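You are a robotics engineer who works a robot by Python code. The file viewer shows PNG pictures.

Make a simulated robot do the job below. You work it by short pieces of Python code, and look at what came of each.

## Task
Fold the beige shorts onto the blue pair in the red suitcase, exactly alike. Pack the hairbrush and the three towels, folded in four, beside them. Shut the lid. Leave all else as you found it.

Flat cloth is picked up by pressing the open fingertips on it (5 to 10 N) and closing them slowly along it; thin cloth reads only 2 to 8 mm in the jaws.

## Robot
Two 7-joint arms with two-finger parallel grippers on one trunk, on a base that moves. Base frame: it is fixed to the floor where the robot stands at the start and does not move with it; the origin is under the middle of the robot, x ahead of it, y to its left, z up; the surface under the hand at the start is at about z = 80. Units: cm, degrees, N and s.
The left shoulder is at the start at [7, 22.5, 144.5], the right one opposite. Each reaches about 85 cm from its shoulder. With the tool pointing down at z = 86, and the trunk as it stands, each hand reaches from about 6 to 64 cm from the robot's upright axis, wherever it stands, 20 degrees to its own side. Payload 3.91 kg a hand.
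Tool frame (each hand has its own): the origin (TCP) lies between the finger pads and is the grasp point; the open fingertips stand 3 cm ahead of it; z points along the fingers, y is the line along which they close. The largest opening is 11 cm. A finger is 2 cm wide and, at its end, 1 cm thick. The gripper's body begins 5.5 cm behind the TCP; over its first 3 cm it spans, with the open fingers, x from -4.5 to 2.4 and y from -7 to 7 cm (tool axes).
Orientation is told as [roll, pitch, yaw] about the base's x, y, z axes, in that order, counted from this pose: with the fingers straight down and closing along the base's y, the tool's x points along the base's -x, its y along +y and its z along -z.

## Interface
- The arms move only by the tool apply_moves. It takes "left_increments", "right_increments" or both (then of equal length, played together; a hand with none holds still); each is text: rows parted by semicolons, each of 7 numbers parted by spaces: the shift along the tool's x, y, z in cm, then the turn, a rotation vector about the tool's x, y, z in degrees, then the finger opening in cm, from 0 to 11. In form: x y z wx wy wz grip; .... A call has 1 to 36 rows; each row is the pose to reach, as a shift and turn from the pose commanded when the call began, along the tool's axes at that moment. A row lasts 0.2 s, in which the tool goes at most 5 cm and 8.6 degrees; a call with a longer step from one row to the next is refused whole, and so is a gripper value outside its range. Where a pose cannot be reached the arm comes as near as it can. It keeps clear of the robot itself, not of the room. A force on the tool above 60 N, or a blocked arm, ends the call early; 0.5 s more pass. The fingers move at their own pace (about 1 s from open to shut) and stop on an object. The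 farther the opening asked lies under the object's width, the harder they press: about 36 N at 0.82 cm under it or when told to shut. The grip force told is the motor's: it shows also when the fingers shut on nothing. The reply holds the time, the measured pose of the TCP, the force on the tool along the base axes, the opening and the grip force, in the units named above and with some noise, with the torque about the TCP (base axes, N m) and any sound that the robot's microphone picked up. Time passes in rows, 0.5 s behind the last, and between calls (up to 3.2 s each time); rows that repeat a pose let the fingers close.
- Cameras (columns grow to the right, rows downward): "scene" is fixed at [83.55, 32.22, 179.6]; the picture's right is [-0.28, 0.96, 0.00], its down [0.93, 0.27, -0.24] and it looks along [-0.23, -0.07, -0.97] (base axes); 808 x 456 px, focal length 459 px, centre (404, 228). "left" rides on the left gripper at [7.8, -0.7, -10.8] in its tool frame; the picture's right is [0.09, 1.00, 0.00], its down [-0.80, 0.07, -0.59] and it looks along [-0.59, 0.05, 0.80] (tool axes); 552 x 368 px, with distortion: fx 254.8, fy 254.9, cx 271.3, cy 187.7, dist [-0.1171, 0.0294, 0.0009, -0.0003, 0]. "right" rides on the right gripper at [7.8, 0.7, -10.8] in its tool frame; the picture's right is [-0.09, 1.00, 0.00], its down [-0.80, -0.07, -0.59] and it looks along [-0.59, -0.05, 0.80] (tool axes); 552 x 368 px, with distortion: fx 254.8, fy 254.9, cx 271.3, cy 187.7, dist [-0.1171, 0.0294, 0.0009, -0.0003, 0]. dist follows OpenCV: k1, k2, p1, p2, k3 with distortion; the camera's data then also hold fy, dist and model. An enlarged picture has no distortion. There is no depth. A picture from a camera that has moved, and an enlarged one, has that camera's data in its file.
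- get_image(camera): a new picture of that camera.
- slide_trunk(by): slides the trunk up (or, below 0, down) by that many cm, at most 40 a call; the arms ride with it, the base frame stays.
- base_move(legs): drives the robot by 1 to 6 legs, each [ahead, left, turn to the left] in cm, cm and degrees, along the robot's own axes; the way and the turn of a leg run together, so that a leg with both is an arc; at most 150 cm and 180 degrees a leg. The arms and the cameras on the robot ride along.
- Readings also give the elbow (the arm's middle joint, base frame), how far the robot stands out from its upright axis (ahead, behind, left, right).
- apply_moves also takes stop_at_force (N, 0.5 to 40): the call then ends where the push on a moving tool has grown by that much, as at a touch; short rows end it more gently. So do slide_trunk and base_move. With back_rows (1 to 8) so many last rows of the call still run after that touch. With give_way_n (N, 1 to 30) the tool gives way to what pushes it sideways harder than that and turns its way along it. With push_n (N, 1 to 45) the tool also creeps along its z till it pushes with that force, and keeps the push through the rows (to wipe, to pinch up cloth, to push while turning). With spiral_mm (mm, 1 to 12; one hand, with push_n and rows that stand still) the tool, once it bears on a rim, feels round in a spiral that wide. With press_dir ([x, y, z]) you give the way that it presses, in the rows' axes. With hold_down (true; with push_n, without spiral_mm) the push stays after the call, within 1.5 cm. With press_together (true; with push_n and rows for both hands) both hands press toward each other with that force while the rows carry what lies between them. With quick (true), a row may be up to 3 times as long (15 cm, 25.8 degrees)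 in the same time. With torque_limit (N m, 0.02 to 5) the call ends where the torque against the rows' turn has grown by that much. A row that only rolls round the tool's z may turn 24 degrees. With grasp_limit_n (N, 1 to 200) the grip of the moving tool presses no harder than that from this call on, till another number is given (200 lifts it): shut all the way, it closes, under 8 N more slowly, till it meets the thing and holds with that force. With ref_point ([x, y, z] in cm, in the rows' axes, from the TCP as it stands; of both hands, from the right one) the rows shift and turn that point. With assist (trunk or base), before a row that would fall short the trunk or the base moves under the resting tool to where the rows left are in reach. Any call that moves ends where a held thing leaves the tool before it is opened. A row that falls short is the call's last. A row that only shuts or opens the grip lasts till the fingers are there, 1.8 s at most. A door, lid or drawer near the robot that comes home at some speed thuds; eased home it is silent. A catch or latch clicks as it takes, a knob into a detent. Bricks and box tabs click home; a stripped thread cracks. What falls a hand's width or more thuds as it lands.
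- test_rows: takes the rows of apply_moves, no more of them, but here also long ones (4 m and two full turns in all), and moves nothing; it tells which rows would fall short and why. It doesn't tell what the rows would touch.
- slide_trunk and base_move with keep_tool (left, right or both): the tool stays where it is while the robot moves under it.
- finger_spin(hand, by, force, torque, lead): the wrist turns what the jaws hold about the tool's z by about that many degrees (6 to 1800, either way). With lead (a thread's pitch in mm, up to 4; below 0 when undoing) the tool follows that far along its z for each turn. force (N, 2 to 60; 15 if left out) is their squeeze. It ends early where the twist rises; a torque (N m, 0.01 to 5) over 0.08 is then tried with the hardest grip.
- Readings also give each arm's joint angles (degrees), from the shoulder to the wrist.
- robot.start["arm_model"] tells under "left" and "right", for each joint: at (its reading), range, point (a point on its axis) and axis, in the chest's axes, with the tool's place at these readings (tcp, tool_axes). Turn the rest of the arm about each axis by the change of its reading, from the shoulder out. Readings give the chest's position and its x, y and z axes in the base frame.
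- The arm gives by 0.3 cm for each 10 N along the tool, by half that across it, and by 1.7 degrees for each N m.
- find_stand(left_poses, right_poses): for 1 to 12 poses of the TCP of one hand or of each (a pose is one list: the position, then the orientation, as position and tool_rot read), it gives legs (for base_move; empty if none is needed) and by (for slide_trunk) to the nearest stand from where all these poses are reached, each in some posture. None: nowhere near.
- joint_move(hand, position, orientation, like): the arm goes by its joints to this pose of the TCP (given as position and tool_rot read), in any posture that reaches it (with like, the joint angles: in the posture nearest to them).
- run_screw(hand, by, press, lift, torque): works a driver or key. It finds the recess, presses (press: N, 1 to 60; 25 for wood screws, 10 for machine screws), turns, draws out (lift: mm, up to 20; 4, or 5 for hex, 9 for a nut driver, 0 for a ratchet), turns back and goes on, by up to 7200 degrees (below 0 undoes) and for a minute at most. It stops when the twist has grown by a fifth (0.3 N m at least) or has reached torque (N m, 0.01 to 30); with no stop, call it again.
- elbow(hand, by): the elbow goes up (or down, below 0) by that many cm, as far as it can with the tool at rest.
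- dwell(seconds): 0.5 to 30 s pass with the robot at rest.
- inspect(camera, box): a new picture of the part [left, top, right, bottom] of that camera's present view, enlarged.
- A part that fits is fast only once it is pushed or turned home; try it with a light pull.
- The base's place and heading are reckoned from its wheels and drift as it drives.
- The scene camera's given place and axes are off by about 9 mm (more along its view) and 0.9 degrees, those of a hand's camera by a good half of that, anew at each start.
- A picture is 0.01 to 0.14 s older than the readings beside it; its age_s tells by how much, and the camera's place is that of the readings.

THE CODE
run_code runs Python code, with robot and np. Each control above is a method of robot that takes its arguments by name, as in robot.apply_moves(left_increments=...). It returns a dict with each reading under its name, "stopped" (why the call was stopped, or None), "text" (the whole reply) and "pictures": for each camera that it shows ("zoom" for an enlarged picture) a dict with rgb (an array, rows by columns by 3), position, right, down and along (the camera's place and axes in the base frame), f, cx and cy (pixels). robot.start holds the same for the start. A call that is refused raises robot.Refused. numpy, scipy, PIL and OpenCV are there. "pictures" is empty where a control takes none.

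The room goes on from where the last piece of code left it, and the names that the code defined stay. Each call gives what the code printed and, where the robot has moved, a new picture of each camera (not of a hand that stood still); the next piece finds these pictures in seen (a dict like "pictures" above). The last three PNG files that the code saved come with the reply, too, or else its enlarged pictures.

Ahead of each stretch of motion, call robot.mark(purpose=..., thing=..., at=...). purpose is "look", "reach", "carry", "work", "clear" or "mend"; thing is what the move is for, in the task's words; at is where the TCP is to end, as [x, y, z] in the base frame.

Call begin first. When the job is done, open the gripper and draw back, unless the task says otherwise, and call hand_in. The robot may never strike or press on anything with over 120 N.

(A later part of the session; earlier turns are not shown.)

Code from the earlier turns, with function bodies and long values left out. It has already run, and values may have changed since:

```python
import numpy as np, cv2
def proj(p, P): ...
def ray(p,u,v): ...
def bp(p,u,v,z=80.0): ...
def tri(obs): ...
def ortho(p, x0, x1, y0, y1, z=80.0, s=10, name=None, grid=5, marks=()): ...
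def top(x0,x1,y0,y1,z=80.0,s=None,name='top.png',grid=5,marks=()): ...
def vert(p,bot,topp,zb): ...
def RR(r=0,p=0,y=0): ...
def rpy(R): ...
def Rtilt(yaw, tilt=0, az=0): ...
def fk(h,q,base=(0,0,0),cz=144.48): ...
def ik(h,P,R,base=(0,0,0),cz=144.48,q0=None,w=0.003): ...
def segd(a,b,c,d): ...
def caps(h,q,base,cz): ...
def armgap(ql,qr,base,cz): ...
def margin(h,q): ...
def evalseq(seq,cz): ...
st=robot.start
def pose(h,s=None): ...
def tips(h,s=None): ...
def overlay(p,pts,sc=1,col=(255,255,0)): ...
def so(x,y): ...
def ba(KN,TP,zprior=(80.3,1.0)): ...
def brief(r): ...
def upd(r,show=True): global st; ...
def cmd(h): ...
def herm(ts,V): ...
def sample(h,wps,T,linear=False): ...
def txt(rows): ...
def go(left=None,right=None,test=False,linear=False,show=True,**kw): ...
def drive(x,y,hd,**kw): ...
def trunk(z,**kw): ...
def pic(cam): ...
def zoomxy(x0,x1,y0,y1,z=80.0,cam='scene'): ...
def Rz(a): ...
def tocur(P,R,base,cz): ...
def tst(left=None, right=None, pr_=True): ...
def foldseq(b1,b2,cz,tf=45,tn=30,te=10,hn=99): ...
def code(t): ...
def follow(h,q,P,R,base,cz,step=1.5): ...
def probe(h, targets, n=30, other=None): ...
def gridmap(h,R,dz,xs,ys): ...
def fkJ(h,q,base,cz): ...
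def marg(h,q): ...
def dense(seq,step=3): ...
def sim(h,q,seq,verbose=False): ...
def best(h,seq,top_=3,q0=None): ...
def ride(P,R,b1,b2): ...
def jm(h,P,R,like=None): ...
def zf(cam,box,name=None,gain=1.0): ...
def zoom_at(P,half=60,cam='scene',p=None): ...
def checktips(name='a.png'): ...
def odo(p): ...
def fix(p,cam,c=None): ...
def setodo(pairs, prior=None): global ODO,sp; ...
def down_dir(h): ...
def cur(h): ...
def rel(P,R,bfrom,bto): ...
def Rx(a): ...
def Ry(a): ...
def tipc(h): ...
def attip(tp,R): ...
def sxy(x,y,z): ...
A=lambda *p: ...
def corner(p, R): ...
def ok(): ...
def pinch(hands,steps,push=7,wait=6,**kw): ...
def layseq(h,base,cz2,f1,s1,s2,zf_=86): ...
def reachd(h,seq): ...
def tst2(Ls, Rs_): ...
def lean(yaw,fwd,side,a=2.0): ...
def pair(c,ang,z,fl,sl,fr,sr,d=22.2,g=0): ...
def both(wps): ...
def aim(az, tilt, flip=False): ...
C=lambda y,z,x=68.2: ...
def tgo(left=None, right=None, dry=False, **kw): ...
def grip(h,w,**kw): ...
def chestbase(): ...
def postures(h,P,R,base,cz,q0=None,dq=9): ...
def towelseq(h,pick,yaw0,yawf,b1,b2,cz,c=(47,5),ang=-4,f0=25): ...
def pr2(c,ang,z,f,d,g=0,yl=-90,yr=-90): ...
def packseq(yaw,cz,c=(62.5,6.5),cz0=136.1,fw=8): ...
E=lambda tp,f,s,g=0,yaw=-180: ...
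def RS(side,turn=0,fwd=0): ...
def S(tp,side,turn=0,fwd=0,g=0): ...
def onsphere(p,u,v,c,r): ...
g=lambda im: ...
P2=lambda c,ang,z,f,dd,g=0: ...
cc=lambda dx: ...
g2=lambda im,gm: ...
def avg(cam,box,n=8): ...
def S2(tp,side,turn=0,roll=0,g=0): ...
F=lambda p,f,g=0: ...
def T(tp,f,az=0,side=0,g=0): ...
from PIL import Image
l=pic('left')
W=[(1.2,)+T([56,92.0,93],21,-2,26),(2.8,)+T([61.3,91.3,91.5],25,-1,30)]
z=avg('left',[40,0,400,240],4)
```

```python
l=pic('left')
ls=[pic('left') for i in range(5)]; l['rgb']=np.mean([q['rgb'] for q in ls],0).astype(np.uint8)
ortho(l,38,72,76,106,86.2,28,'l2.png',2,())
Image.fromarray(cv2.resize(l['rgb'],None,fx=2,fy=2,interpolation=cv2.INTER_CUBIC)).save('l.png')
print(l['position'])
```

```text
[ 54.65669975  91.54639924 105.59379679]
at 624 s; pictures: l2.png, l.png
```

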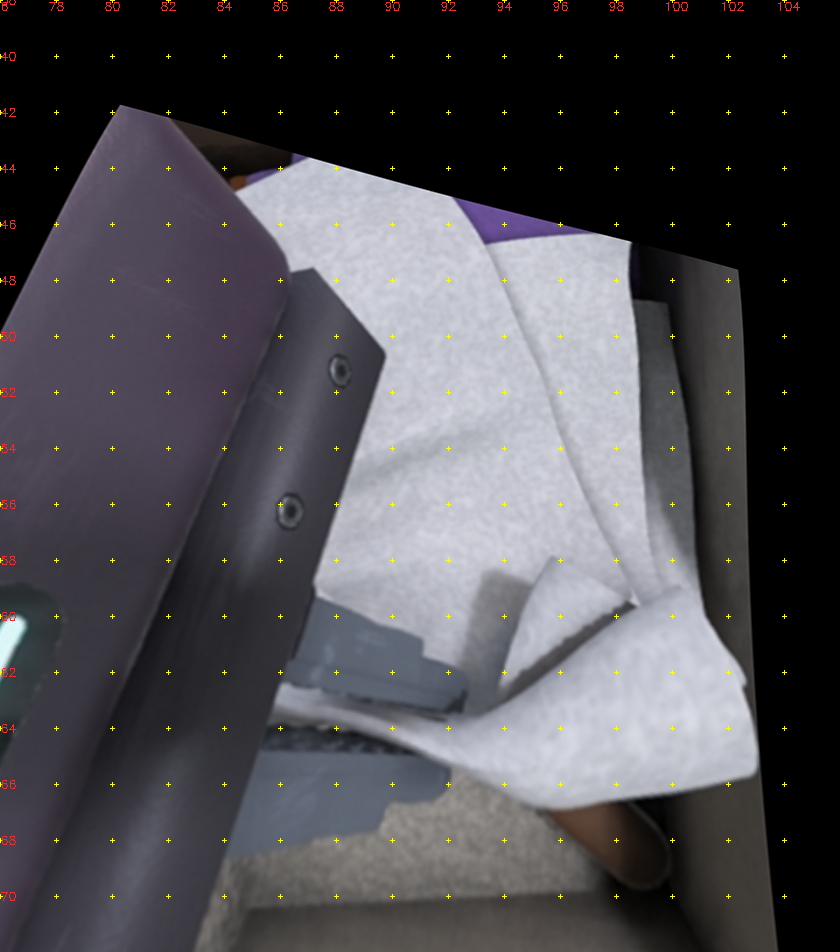

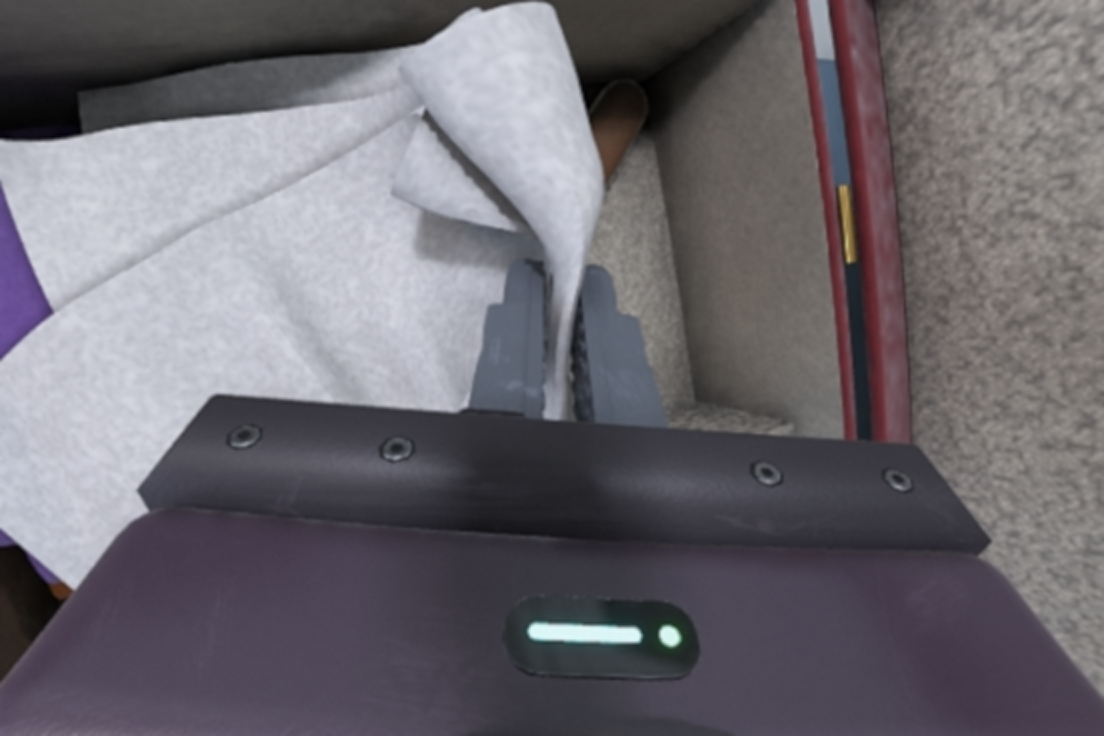

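```python
def body_pts(P,R,g=3):
    pts=[P+R@np.array([x,y,z]) for x in(-4.5,2.4) for y in(-5.5,5.5) for z in(-5.5,-8.5)]
    return np.array(pts)
for cz in (123,117,113):
    W=[T([62.3,90.8,87.6],28,0,31),T([66.3,90.5,87.6],36,0,31),T([66.3,90,93],34,0,30)]
    seq=[cur('left')[:2]+(chestbase(),123.0),cur('left')[:2]+(chestbase(),cz)]+[(w[0],w[1],chestbase(),cz) for w in W]
    w,Q=sim('left',np.array(st['left_joint angles']),seq,True); print(cz,w)
for w in W: 
    b=body_pts(w[0],w[1]); print(b[np.argsort(b[:,2])[:3]].round(1))
```

```text
     [60.  90.  93.9] [ 70.  80. -92.  30. -37.   9. -37.] 20 j4 elb [ 30.  57. 121.]
     [60.  90.  93.9] [ 70.  80. -92.  30. -37.   9. -37.] 20 j4 elb [ 30.  57. 121.]
     [60.9 89.4 89.9] [ 60.  78. -92.  30. -26.  11. -28.] 20 j4 elb [ 30.  56. 119.]
     [64.5 89.2 89.7] [ 56.  68. -92.  14. -17.  22. -26.] 4 j4 elb [ 34.  54. 116.]
     [64.6 88.8 95.2] [ 69.  77. -91.  28. -30.  13. -35.] 18 j4 elb [ 31.  56. 120.]
123 (3.7, 'j4', '5/8')
     [60.  90.  93.9] [ 70.  80. -92.  30. -37.   9. -37.] 20 j4 elb [ 30.  57. 121.]
     [60.  90.  93.9] [ 74.  82. -92.  31. -41.   7. -41.] 21 j4 elb [ 29.  57. 119.]
     [60.  90.  93.9] [ 79.  83. -91.  32. -44.   4. -44.] 22 j4 elb [ 29.  57. 118.]
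     [60.  90.  93.9] [ 83.  83. -90.  32. -48.   1. -47.] 22 j4 elb [ 29.  57. 116.]
     [60.9 89.4 89.9] [ 73.  84. -92.  37. -36.   6. -37.] 27 j4 elb [ 28.  58. 116.]
     [64.5 89.2 89.7] [ 69.  79. -93.  30. -27.  14. -34.] 20 j4 elb [ 30.  57. 114.]
     [64.6 88.8 95.2] [ 84.  81. -92.  31. -41.   7. -44.] 21 j4 elb [ 30.  57. 116.]
117 (19.7, 'j4', '7/10')
     [60.  90.  93.9] [ 70.  80. -92.  30. -37.   9. -37.] 20 j4 elb [ 30.  57. 121.]
     [60.  90.  93.9] [ 75.  82. -92.  32. -42.   6. -41.] 22 j4 elb [ 29.  57. 119.]
     [60.  90.  93.9] [ 81.  83. -90.  32. -46.   3. -46.] 22 j4 elb [ 29.  57. 117.]
     [60.  90.  93.9] [ 86.  84. -89.  32. -50.  -1. -50.] 22 j4 elb [ 29.  57. 115.]
     [60.  90.  93.9] [ 92.  83. -87.  30. -54.  -5. -55.] 20 j4 elb [ 29.  57. 113.]
     [60.9 89.4 89.9] [ 82.  86. -90.  38. -44.   1. -44.] 28 j4 elb [ 27.  58. 112.]
     [64.5 89.2 89.7] [ 78.  82. -91.  32. -35.  10. -41.] 22 j4 elb [ 29.  57. 112.]
     [64.6 88.8 95.2] [ 92.  81. -89.  30. -48.   2. -52.] 20 j4 elb [ 30.  57. 113.]
113 (19.7, 'j4', '10/11')
[[53.5 84.4 89.5]
 [52.  83.  91.8]
 [53.5 90.3 93.1]]
[[56.9 84.8 88.4]
 [55.1 83.5 90.5]
 [56.9 90.7 92. ]]
[[57.  84.1 94.2]
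 [55.3 82.9 96.3]
 [57.  90.1 97.6]]
at 624 s; pictures: none, as the robot has not moved
```

```python
trunk(116,keep_tool='both'); ok()
W=[(1.6,)+T([62.4,90.8,87.4],28,0,31)]
tgo(W); ok()
z=avg('left',[40,0,400,240],4); Image.fromarray(z['rgb']).save('l.png')
p=top(34,72,74,106,z=87,name='top.png',grid=2)
```

```text
t=626.3 stopped=None base=[9.12, 11.62, -9.2] chest z=115.9
  L p=[59.81, 90.1, 93.83] rot=[25.1, 30.4, -91.0] F=[0.3, -2.4, -3.3] grip=0.83 (36 N) q=[74, 86, -82, 37, -47, 1, -45] elb=[28.1, 61.5, 114.7]
  R p=[49.09, -24.05, 90.91] rot=[-11.0, 4.7, 104.6] F=[3.4, -0.1, -0.8] grip=3.46 (0 N) q=[111, 62, -112, 119, -77, -4, 32] elb=[23.1, -39.3, 120.7]
  >> stops so far: 4
t=628.2 stopped=None base=[9.12, 11.62, -9.2] chest z=115.9
  L p=[60.98, 89.3, 89.77] rot=[28.2, 30.7, -90.1] F=[0.6, -2.4, 2.8] grip=0.83 (36 N) q=[67, 85, -88, 40, -36, 6, -34] elb=[28.3, 61.4, 113.9]
  R p=[49.06, -24.08, 90.85] rot=[-11.0, 4.7, 104.6] F=[3.3, -0.1, -0.8] grip=3.46 (0 N) q=[111, 62, -112, 119, -77, -4, 32] elb=[23.1, -39.3, 120.7]
  >> left joints allow a turn about the tool's z of: [130.0, -200.0] | stops so far: 4
at 628 s; pictures: scene, left, l.png, top.png
```

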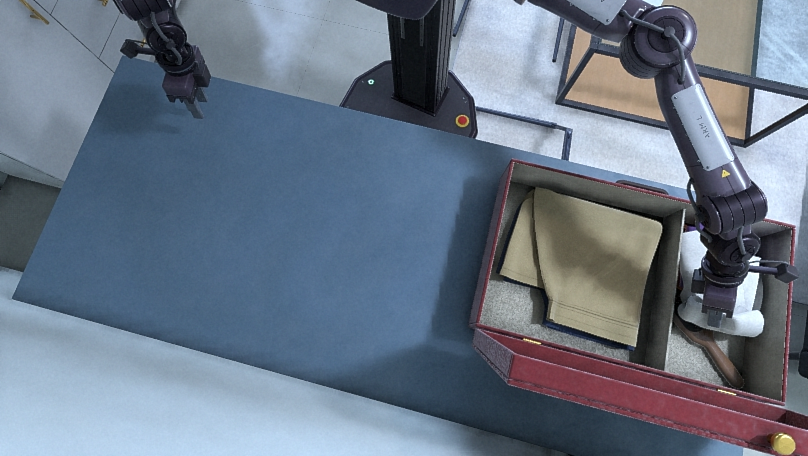

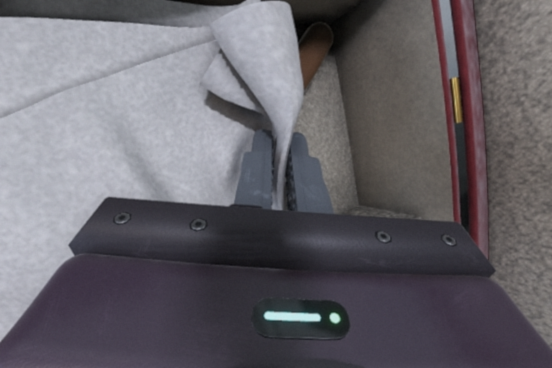

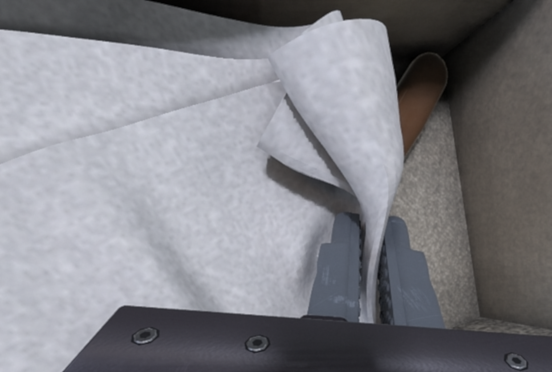

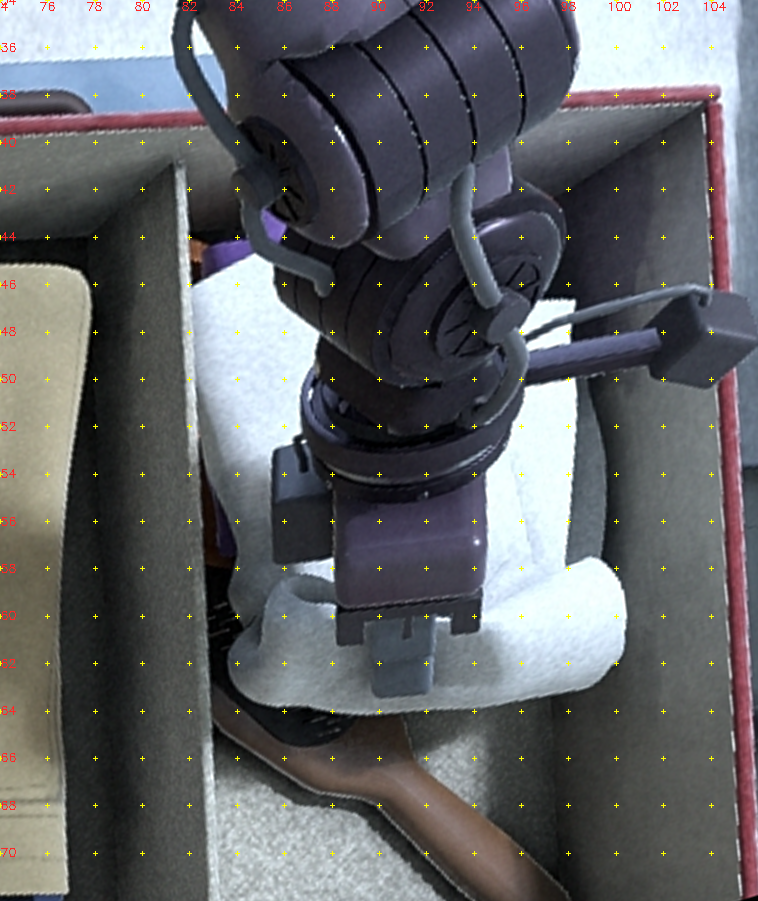

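```python
robot.mark(purpose='work',thing='grey towel',at=[round(float(v),1) for v in T([66.8,90.7,87.0],36,0,31)[0]])
W=[(0.2,)+T([62.4,90.8,87.4],28,0,31,2.8),(1.0,)+T([62.7,90.8,87.3],28.5,0,31,2.8),(2.8,)+T([66.8,90.7,87.0],36,0,31,2.8)]
tgo(W); ok()
z=avg('left',[40,0,400,240],4); Image.fromarray(z['rgb']).save('l.png')
p=top(34,72,74,106,z=87,name='top.png',grid=2)
```

```text
t=632.2 stopped=None base=[9.13, 11.62, -9.2] chest z=115.9
  L p=[65.04, 89.39, 89.31] rot=[35.9, 31.3, -90.1] F=[1.0, -1.6, 3.1] grip=2.81 (0 N) q=[64, 78, -88, 30, -26, 14, -33] elb=[31.2, 60.2, 112.1]
  R p=[49.08, -24.07, 90.84] rot=[-11.0, 4.7, 104.6] F=[2.0, 0.0, -1.6] grip=3.46 (0 N) q=[111, 62, -112, 119, -77, -4, 32] elb=[23.1, -39.3, 120.7]
  >> left joints allow a turn about the tool's z of: [140.0, -200.0] | stops so far: 4
at 632 s; pictures: scene, left, l.png, top.png
```

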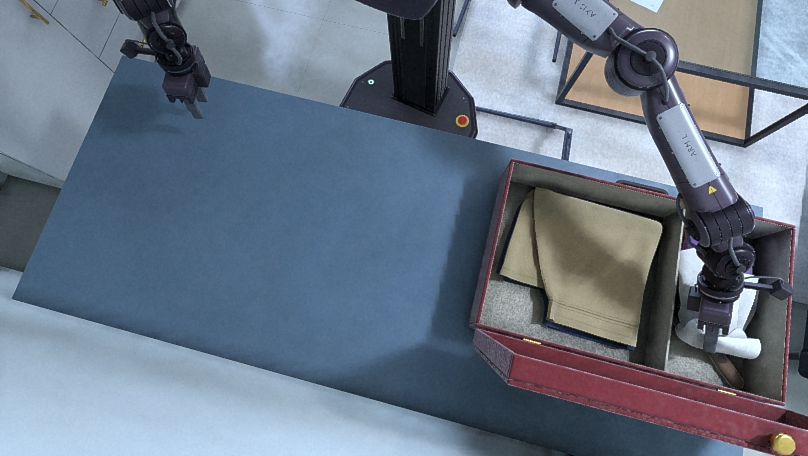

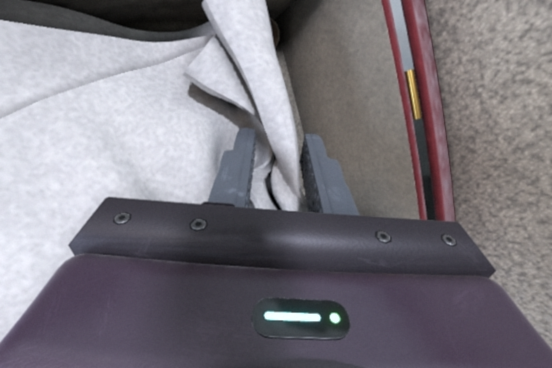

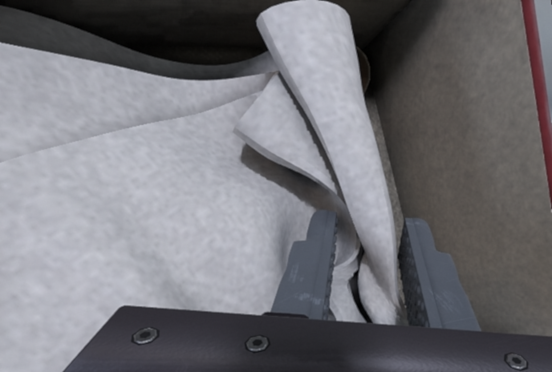

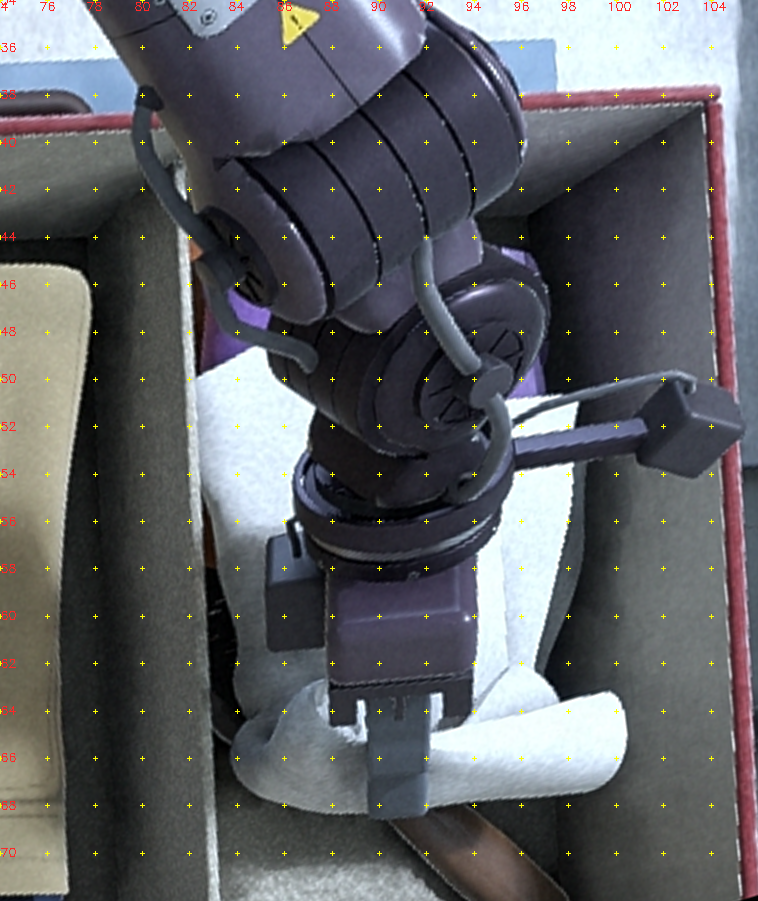

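```python
robot.mark(purpose='clear',thing='grey towel',at=[66,88,95])
P,R,_=T([66.8,90.7,87.0],36,0,31)
print(R.round(2))
t1=np.array([66.8,90.7,87.0])+R[:,1]*1.6*np.sign(R[0,1])
W=[(0.8,)+T(t1,36,0,31,6.0),(1.2,)+T(t1+[0,0,0.3],36,0,31,6.0),(2.6,)+T(t1+[0.2,-0.3,3.5],38,0,31,6.0)]
tgo(W); ok()
z=avg('left',[40,0,400,240],4); Image.fromarray(z['rgb']).save('l.png')
p=top(40,78,74,106,z=86,name='top.png',grid=2)
```

```text
[[-0.    0.81  0.59]
 [ 0.86 -0.3   0.42]
 [ 0.52  0.5  -0.69]]
t=636.0 stopped=None base=[9.12, 11.62, -9.2] chest z=115.9
  L p=[66.71, 88.33, 93.24] rot=[37.8, 30.7, -90.3] F=[0.8, -1.0, -2.9] grip=6.01 (0 N) q=[70, 80, -84, 34, -33, 10, -39] elb=[30.6, 60.6, 113.4]
  R p=[49.11, -24.05, 90.85] rot=[-11.0, 4.7, 104.6] F=[2.9, -2.0, -1.1] grip=3.46 (0 N) q=[111, 62, -112, 119, -77, -4, 32] elb=[23.1, -39.3, 120.7]
  >> left joints allow a turn about the tool's z of: [130.0, -210.0] | stops so far: 4
at 636 s; pictures: scene, left, l.png, top.png
```

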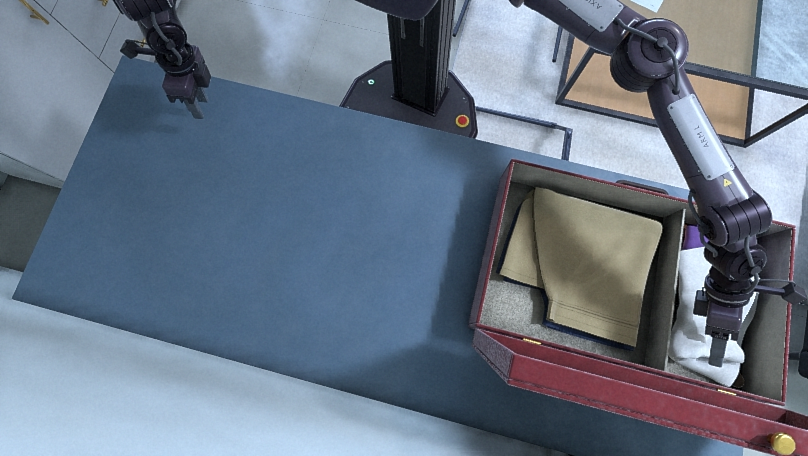

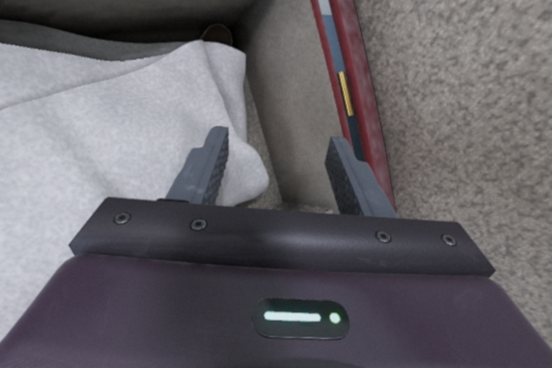

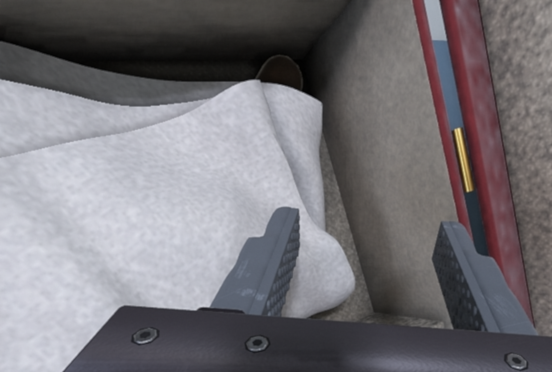

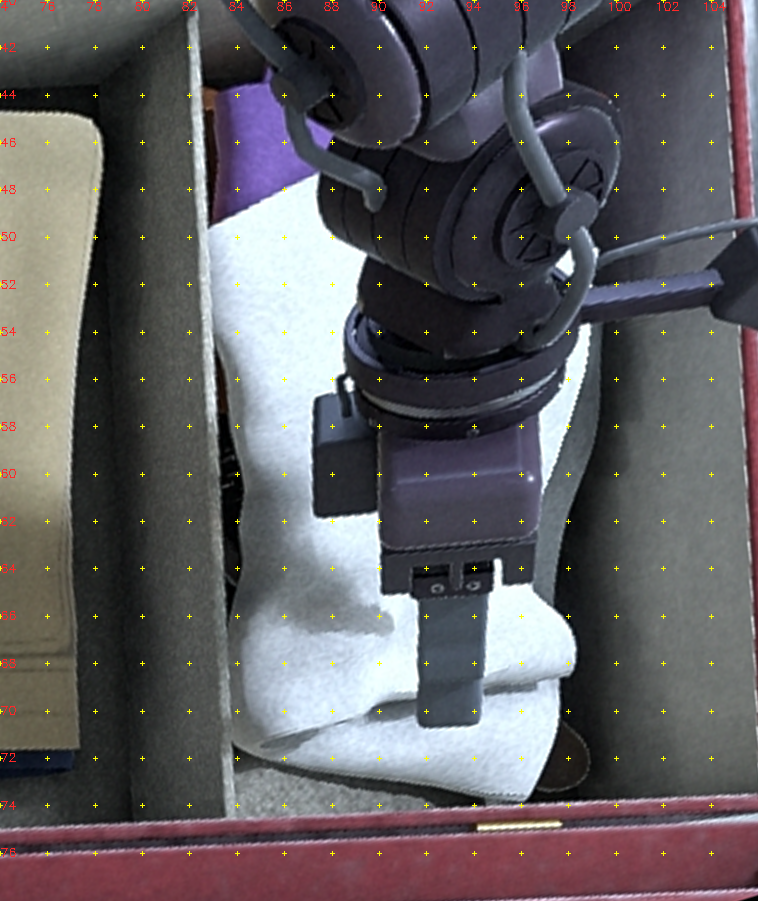

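```python
robot.mark(purpose='reach',thing='grey towel',at=[45,88,101])
W=[(1.0,)+T([64,89,97],32,0,26,5.0),(3.0,)+T([45,88.5,99],10,0,14,3.0)]
tgo(W); ok()
l=pic('left'); ls=[pic('left') for i in range(5)]; l['rgb']=np.mean([q['rgb'] for q in ls],0).astype(np.uint8)
ortho(l,38,78,76,106,85.5,24,'l2.png',2,())
p=top(38,78,76,106,z=85,name='top.png',grid=2)
```

```text
t=640.3 stopped=None base=[9.12, 11.62, -9.2] chest z=116.0
  L p=[44.73, 87.63, 101.91] rot=[10.8, 14.5, -90.2] F=[1.7, -0.8, -0.8] grip=3.02 (0 N) q=[34, 102, -34, 40, -80, 6, -47] elb=[22.7, 62.2, 120.8]
  R p=[49.1, -24.04, 90.85] rot=[-11.0, 4.7, 104.6] F=[1.3, -1.9, -3.3] grip=3.46 (0 N) q=[112, 62, -112, 119, -77, -4, 32] elb=[23.1, -39.31, 120.8]
  >> left joints allow a turn about the tool's z of: [250.0, -210.0] | stops so far: 4
at 640 s; pictures: scene, left, l2.png, top.png
```

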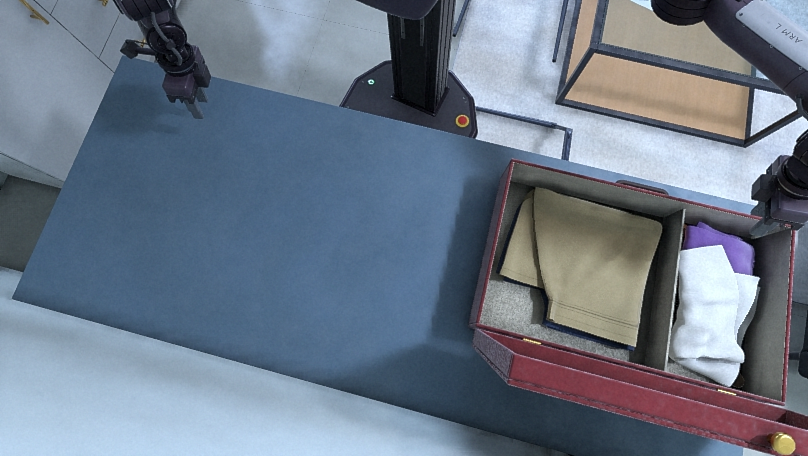

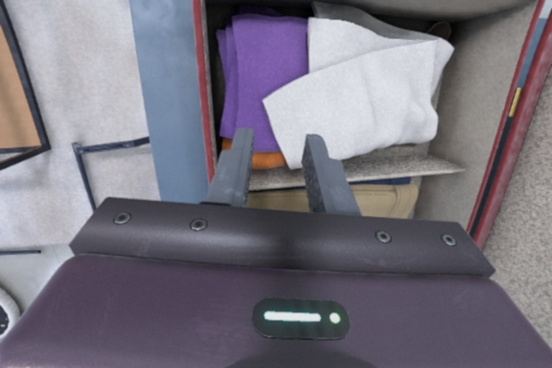

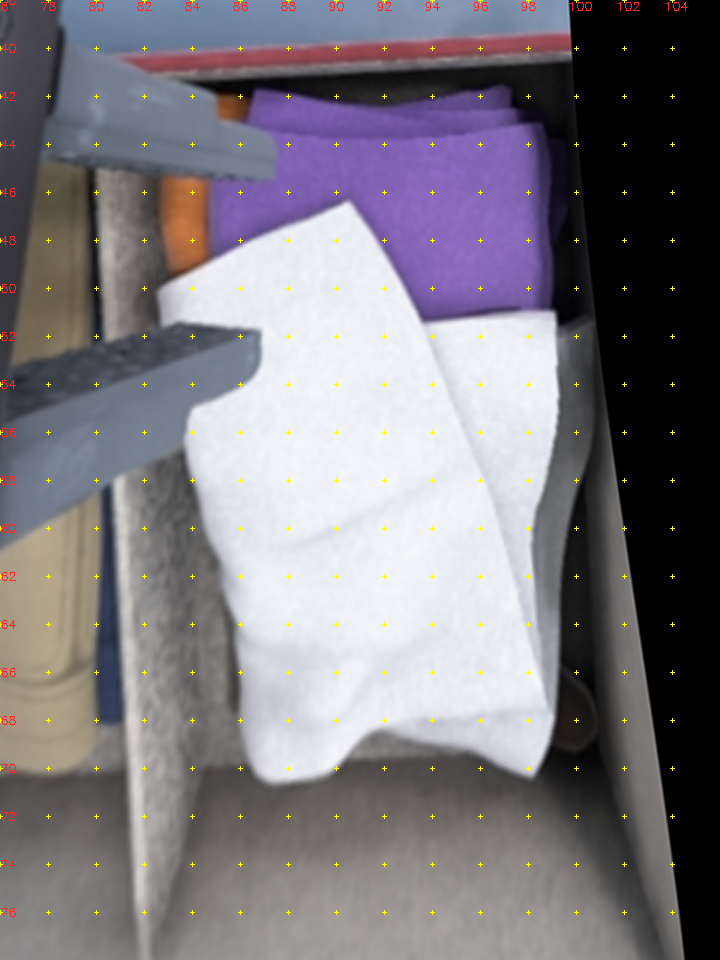

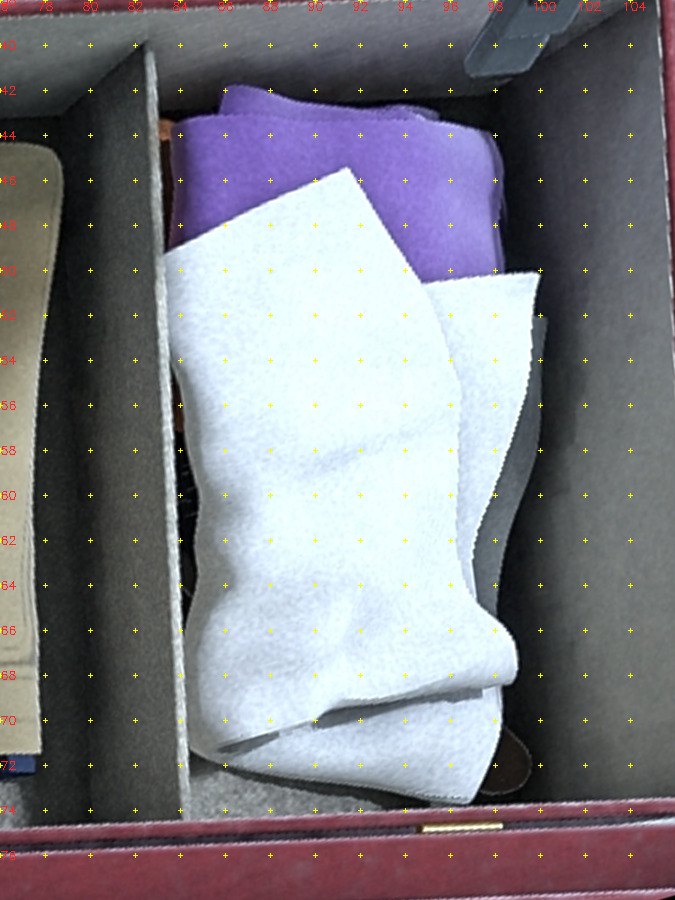

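```python
zl=avg('left',[215,0,365,180],10); im=cv2.resize(zl['rgb'],None,fx=2,fy=2,interpolation=cv2.INTER_CUBIC); Image.fromarray(im).save('l.png')
zs=avg('scene',[665,225,775,335],10); im=(255*(zs['rgb']/255.)**2.2).astype(np.uint8); Image.fromarray(cv2.resize(im,None,fx=1.6,fy=1.6,interpolation=cv2.INTER_CUBIC)).save('z.png')
zs2=avg('scene',[660,315,770,395],10); im=(255*(zs2['rgb']/255.)**2.2).astype(np.uint8); Image.fromarray(cv2.resize(im,None,fx=1.3,fy=1.3,interpolation=cv2.INTER_CUBIC)).save('z2.png')
print(zl['rgb'].shape,zs['rgb'].shape)
```

```text
(372, 552, 3) (456, 808, 3)
at 640 s; pictures: l.png, z.png, z2.png
```

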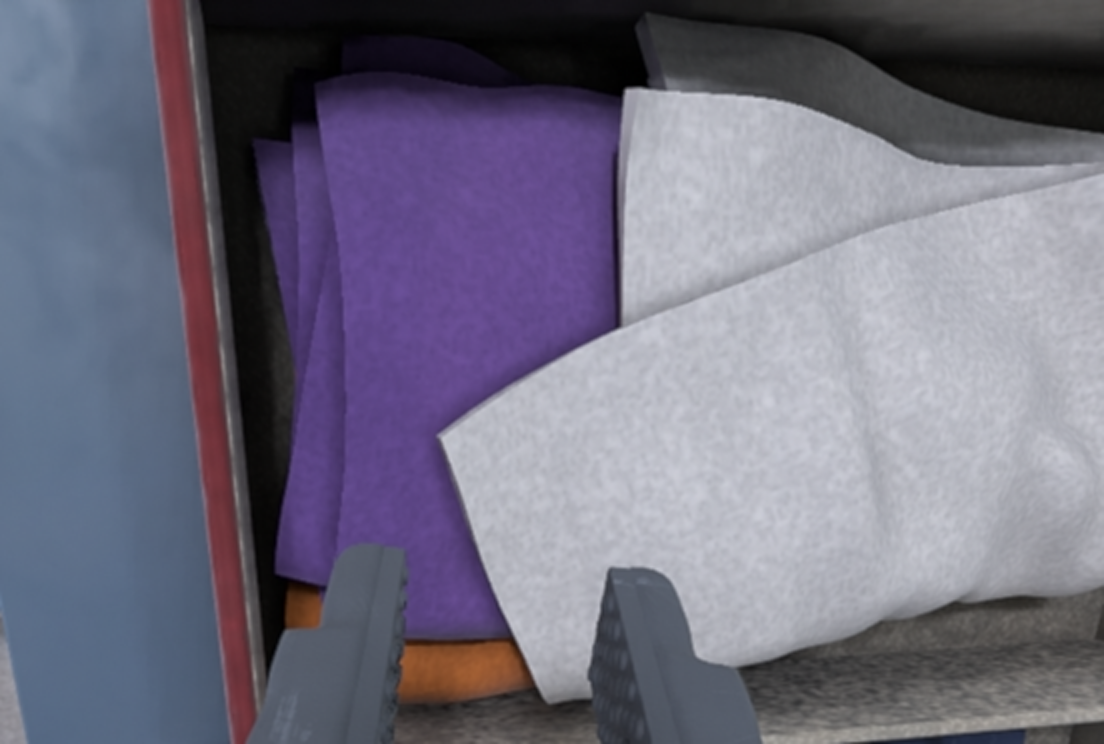

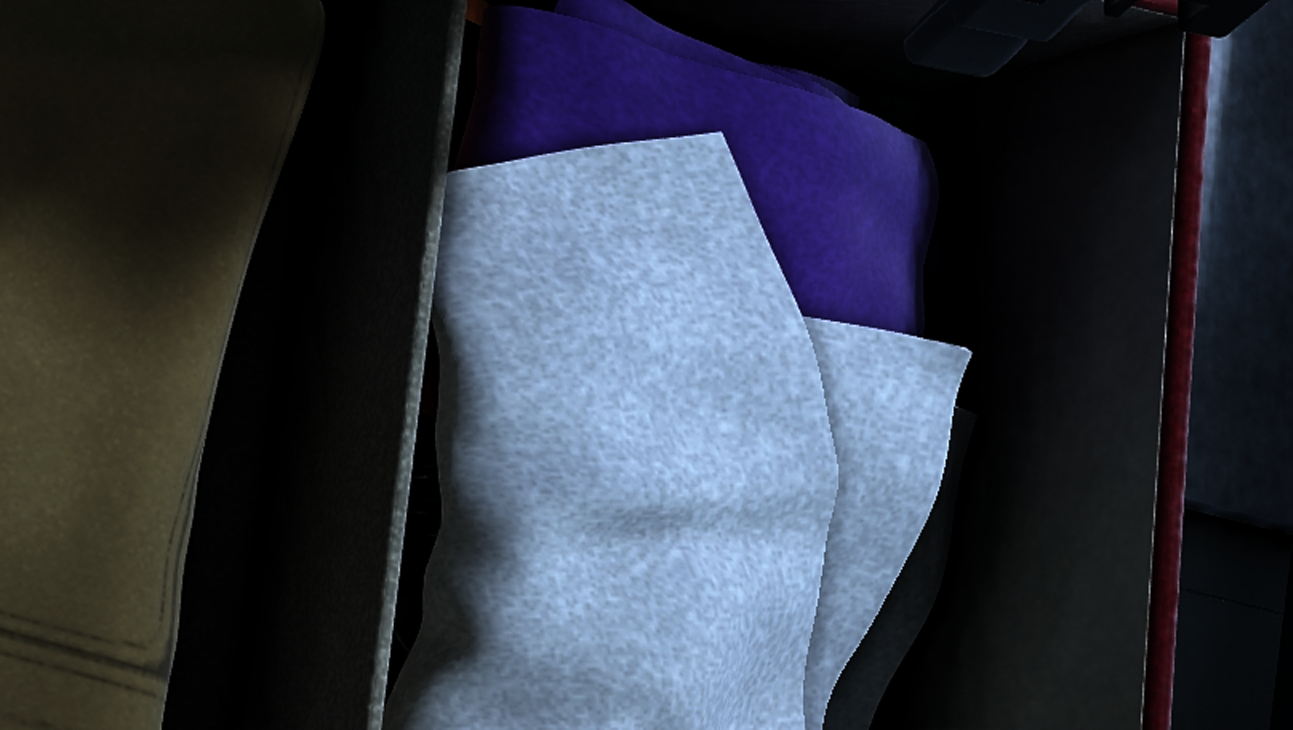

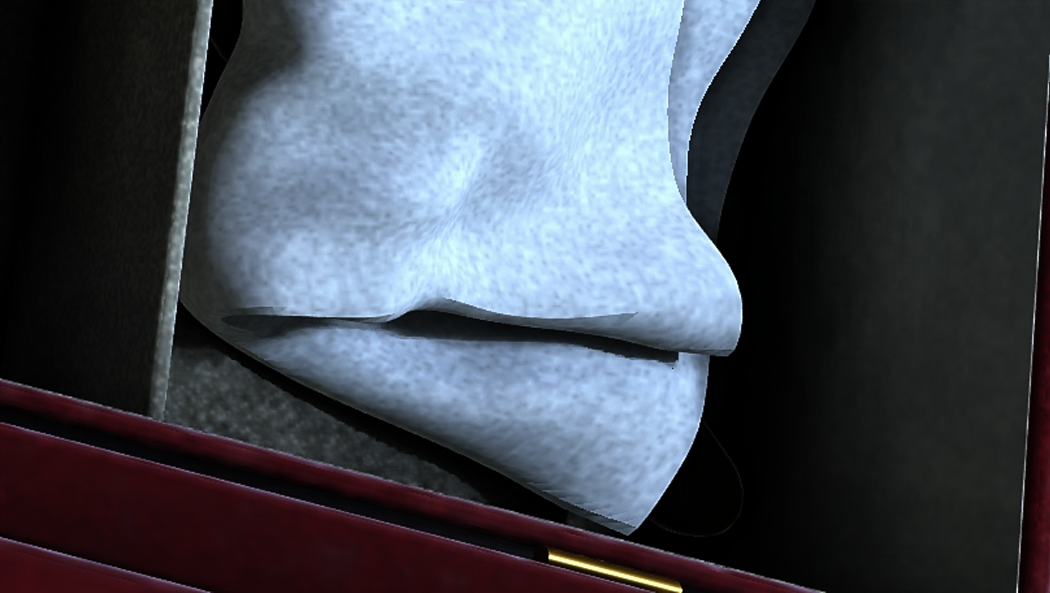

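```python
for n,a,b in (('A',(440,436),(722,132)),('B',(626,89),(970,350)),('purple',(318,88),(925,143)),('purple2',(277,572),(560,0)),('cross',(622,326),(805,317))):
    X,e=tri([(zl,a[0]/2,a[1]/2),(zs,b[0]/1.6,b[1]/1.6)]); print(n,X.round(2),np.round(e,2))
```

```text
A [46.21 90.5  86.71] [0.07 0.07]
B [50.71 98.81 86.56] [0.02 0.02]
purple [43.3  98.84 83.43] [0.03 0.03]
purple2 [42.01 86.43 83.9 ] [0.2 0.2]
cross [51.18 93.57 86.76] [0.13 0.13]
at 640 s; pictures: none, as the robot has not moved
```

```python
def lowtip(P,R,g=0):
    pts=np.array([P+R@[x,sg*(g/2+1),3] for x in(-1,1) for sg in(-1,1)]); return pts[np.argmin(pts[:,2])]
def TL(c,f,az,side,g=0):
    P,R,_=T(c,f,az,side,g); return (P+np.array(c)-lowtip(P,R,g),R,g)
W=[TL([52.0,88.8,90],18,0,28),TL([52.0,88.8,85.8],18,0,30),TL([53.2,92.2,85.8],19,0,33),TL([54.8,95.2,85.7],20,0,36)]
seq=[cur('left')[:2]+(chestbase(),116.0)]+[(w[0],w[1],chestbase(),116.0) for w in W]
w,Q=sim('left',np.array(st['left_joint angles']),seq,True); print(w)
for w in W: 
    b=body_pts(w[0],w[1]); print(b[np.argsort(b[:,2])[:3]].round(1).tolist())
tgo([(t,)+w for t,w in zip((1.6,2.8,4,5.2),W)],dry=True)
```

```text
[ 44.5  87.8 101.9] [ 17. 102. -17.  34. -83.   5. -50.] 1 j5 elb [ 24.  58. 122.]
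     [52.  88.2 93.3] [ 51. 101. -65.  57. -52.  -1. -33.] 32 j5 elb [ 21.  59. 119.]
     [52.  88.1 89. ] [ 49. 100. -73.  59. -43.  -1. -28.] 41 j5 elb [ 21.  59. 119.]
     [53.2 91.3 89. ] [ 49.  94. -71.  48. -41.  -0. -35.] 38 j4 elb [ 24.  59. 117.]
     [54.7 94.2 88.8] [ 52.  85. -68.  32. -40.  -0. -46.] 22 j4 elb [ 27.  58. 114.]
(1.4, 'j5', '0/11')
[[45.1, 82.6, 94.3], [44.2, 81.2, 96.8], [55.6, 81.0, 97.3]]
[[45.1, 82.4, 89.8], [44.2, 81.0, 92.3], [55.6, 80.7, 92.8]]
[[46.2, 85.7, 89.4], [45.2, 84.1, 91.8], [56.6, 83.7, 92.4]]
[[47.7, 88.6, 88.9], [46.6, 86.9, 91.1], [58.0, 86.4, 91.9]]
5.2 s every row is in reach
at 640 s; pictures: scene
```

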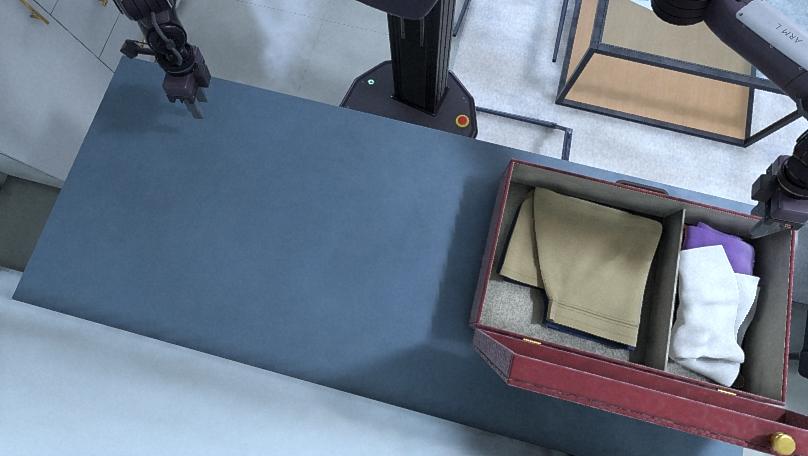

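```python
robot.mark(purpose='work',thing='grey towel',at=[54.7,94.2,88.8])
W=[(1.5,)+TL([51.8,88.8,89.5],17,0,22),(2.7,)+TL([52.0,88.8,85.8],17,0,25),(4.3,)+TL([53.1,91.8,85.8],18,0,30)]
tgo(W); ok()
def lortho(z=86.0,name='l2.png',box=(38,74,78,104),s=25):
    l=pic('left'); ls=[pic('left') for i in range(4)]; l['rgb']=np.mean([q['rgb'] for q in ls],0).astype(np.uint8)
    ortho(l,*box,z,s,name,2,()); return l
l=lortho(86.3)
p=top(38,78,76,106,z=86,name='top.png',grid=2)
```

```text
t=645.6 stopped=None base=[9.12, 11.62, -9.2] chest z=116.0
  L p=[53.27, 90.81, 89.02] rot=[18.0, 29.6, -90.1] F=[0.1, -1.2, -1.8] grip=0.00 (28 N) q=[36, 92, -61, 46, -43, 4, -32] elb=[25.3, 62.2, 115.7]
  R p=[49.1, -24.04, 90.85] rot=[-11.0, 4.7, 104.6] F=[1.6, -1.6, -3.9] grip=3.46 (0 N) q=[112, 62, -112, 119, -77, -4, 32] elb=[23.1, -39.31, 120.8]
  >> left joints allow a turn about the tool's z of: [230.0, -210.0] | stops so far: 4
at 646 s; pictures: scene, left, l2.png, top.png
```

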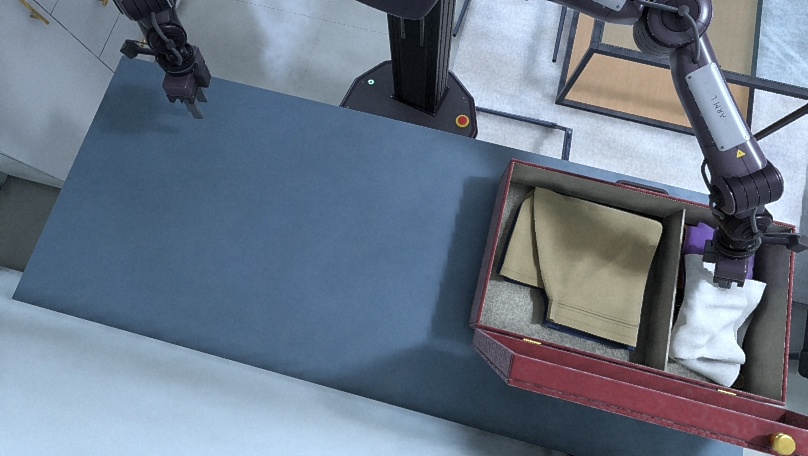

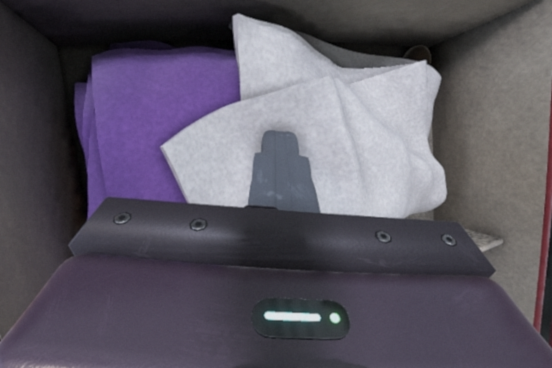

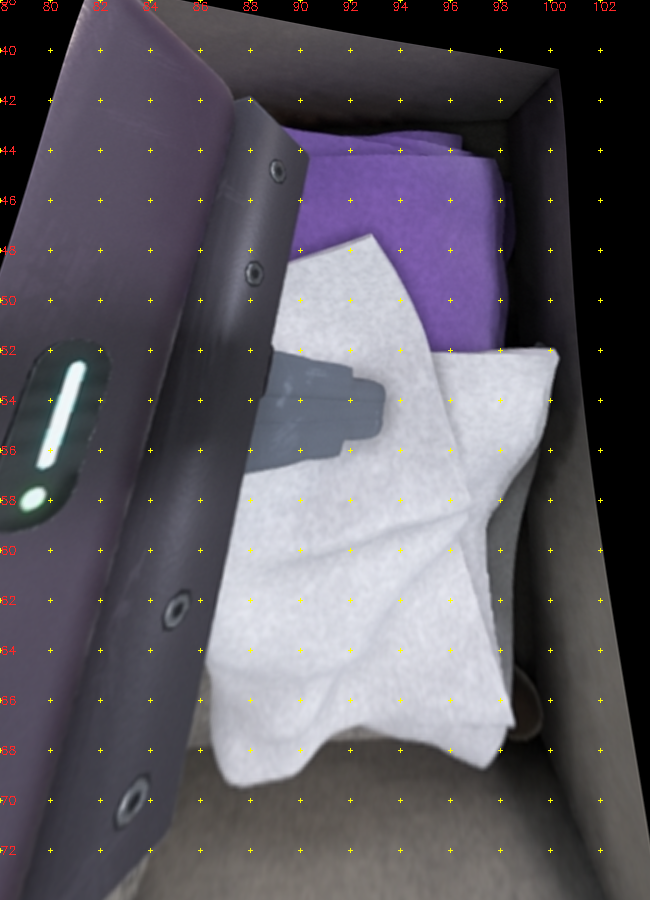

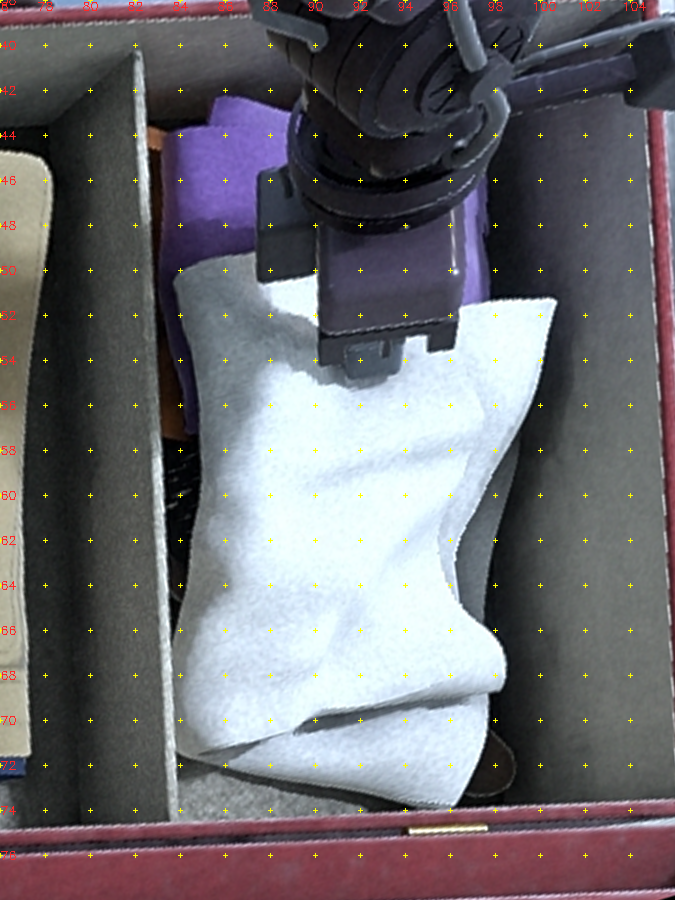

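```python
def body_pts(P,R,g=3):
    pts=[P+R@np.array([x,y,z]) for x in(-4.5,2.4) for y in(-7,7) for z in(-5.5,-8.5)]
    return np.array(pts)
def clear_report(W):
    for w in W:
        b=body_pts(w[0],w[1]); print('   minx',b[np.argmin(b[:,0])].round(1),'lowest',b[np.argmin(b[:,2])].round(1),'maxy',b[np.argmax(b[:,1])].round(1))
for az,sd in ((90,-12),(80,-8),(70,-4)):
    W=[TL([53,91.6,89.5],18,5,29),TL([50.5,91,89.5],24,az/2+5,12),TL([48.8,90.6,87.8],26,az,sd),TL([48.8,90.6,84.4],26,az,sd),TL([50.1,96.3,84.1],34,az,sd)]
    seq=[cur('left')[:2]+(chestbase(),116.0)]+[(w[0],w[1],chestbase(),116.0) for w in W]
    w,Q=sim('left',np.array(st['left_joint angles']),seq,True); print(az,sd,w); clear_report(W)
```

```text
[53.1 91.1 89. ] [ 38.  92. -58.  44. -45.   1. -37.] 34 j4 elb [ 25.  59. 116.]
     [53.1 90.9 92.8] [ 43.  92. -50.  42. -55.  -6. -40.] 29 j5 elb [ 25.  59. 116.]
     [50.1 91.  92.8] [ 55.  84. -41.  26. -67. -24. -12.] 16 j4 elb [ 28.  58. 115.]
     [49.1 90.2 91.1] [ 38.  96. -54.  46. -57.  -0.  58.] 27 j5 elb [ 24.  59. 118.]
     [49.1 90.2 87.7] [ 36.  94. -59.  45. -52.   2.  61.] 32 j5 elb [ 24.  59. 117.]
     [50.4 95.5 87.3] [ 51.  78. -50.  15. -48. -13.  32.] 5 j4 elb [ 30.  57. 112.]
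90 -12 (5.2, 'j4', '18/19')
   minx [43.9 89.4 99.1] lowest [45.2 84.8 93.3] maxy [44.7 90.8 96.6]
   minx [42.7 84.3 98.1] lowest [48.2 81.2 94. ] maxy [ 52.2  94.6 101. ]
   minx [ 44.6  92.7 101. ] lowest [46.4 81.5 92.4] maxy [51.9 94.1 99.8]
   minx [44.6 92.7 97.6] lowest [46.4 81.5 89. ] maxy [51.9 94.1 96.4]
   minx [45.8 96.5 97.5] lowest [48.  86.6 87.4] maxy [53.1 98.2 96.5]
     [53.1 91.1 89. ] [ 38.  92. -58.  44. -45.   1. -37.] 34 j4 elb [ 25.  59. 116.]
     [53.1 90.9 92.8] [ 43.  92. -50.  42. -55.  -6. -40.] 29 j5 elb [ 25.  59. 116.]
     [50.1 91.  92.8] [ 53.  86. -42.  28. -67. -19. -14.] 17 j5 elb [ 27.  58. 115.]
     [49.3 90.1 91. ] [ 39.  94. -53.  43. -59.   0.  44.] 25 j5 elb [ 24.  59. 117.]
     [49.3 90.1 87.6] [ 37.  93. -58.  43. -53.   4.  48.] 31 j5 elb [ 24.  59. 117.]
     [50.5 95.4 87.3] [ 55.  77. -52.  11. -49.  -9.  18.] 1 j4 elb [ 31.  57. 112.]
80 -8 (1.2, 'j4', '16/17')
   minx [43.9 89.4 99.1] lowest [45.2 84.8 93.3] maxy [44.7 90.8 96.6]
   minx [42.2 85.  98.1] lowest [47.4 81.5 94. ] maxy [ 52.5  94.5 101. ]
   minx [44.6 80.8 95.2] lowest [45.2 82.  92.6] maxy [46.5 94.5 98.6]
   minx [44.6 80.8 91.8] lowest [45.2 82.  89.2] maxy [46.5 94.5 95.2]
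   minx [45.9 85.5 90. ] lowest [46.5 87.1 87.6] maxy [47.5 98.7 95.3]
     [53.1 91.1 89. ] [ 38.  92. -58.  44. -45.   1. -37.] 34 j4 elb [ 25.  59. 116.]
     [53.1 90.9 92.8] [ 43.  92. -50.  42. -55.  -6. -40.] 29 j5 elb [ 25.  59. 116.]
     [50.1 91.1 92.8] [ 51.  87. -43.  29. -66. -14. -17.] 18 j5 elb [ 26.  58. 115.]
     [49.4 89.9 91. ] [ 40.  94. -53.  41. -60.   1.  32.] 24 j5 elb [ 24.  59. 117.]
     [49.4 89.9 87.6] [ 38.  92. -58.  42. -54.   5.  36.] 30 j5 elb [ 25.  59. 116.]
     [50.5 95.2 87.2] [ 59.  76. -56.   7. -49.  -6.   6.] -3 j4 elb [ 31.  56. 112.]
70 -4 (-3.1, 'j4', '15/16')
   minx [43.9 89.4 99.1] lowest [45.2 84.8 93.3] maxy [44.7 90.8 96.6]
   minx [41.7 85.7 98.1] lowest [46.6 81.8 94. ] maxy [ 52.8  94.3 101. ]
   minx [43.4 81.5 95.4] lowest [44.  82.6 92.7] maxy [47.9 94.6 98.8]
   minx [43.4 81.5 92. ] lowest [44.  82.6 89.3] maxy [47.9 94.6 95.4]
   minx [44.5 86.2 90.2] lowest [45.2 87.7 87.7] maxy [48.7 98.8 95.5]
at 646 s; pictures: none, as the robot has not moved
```

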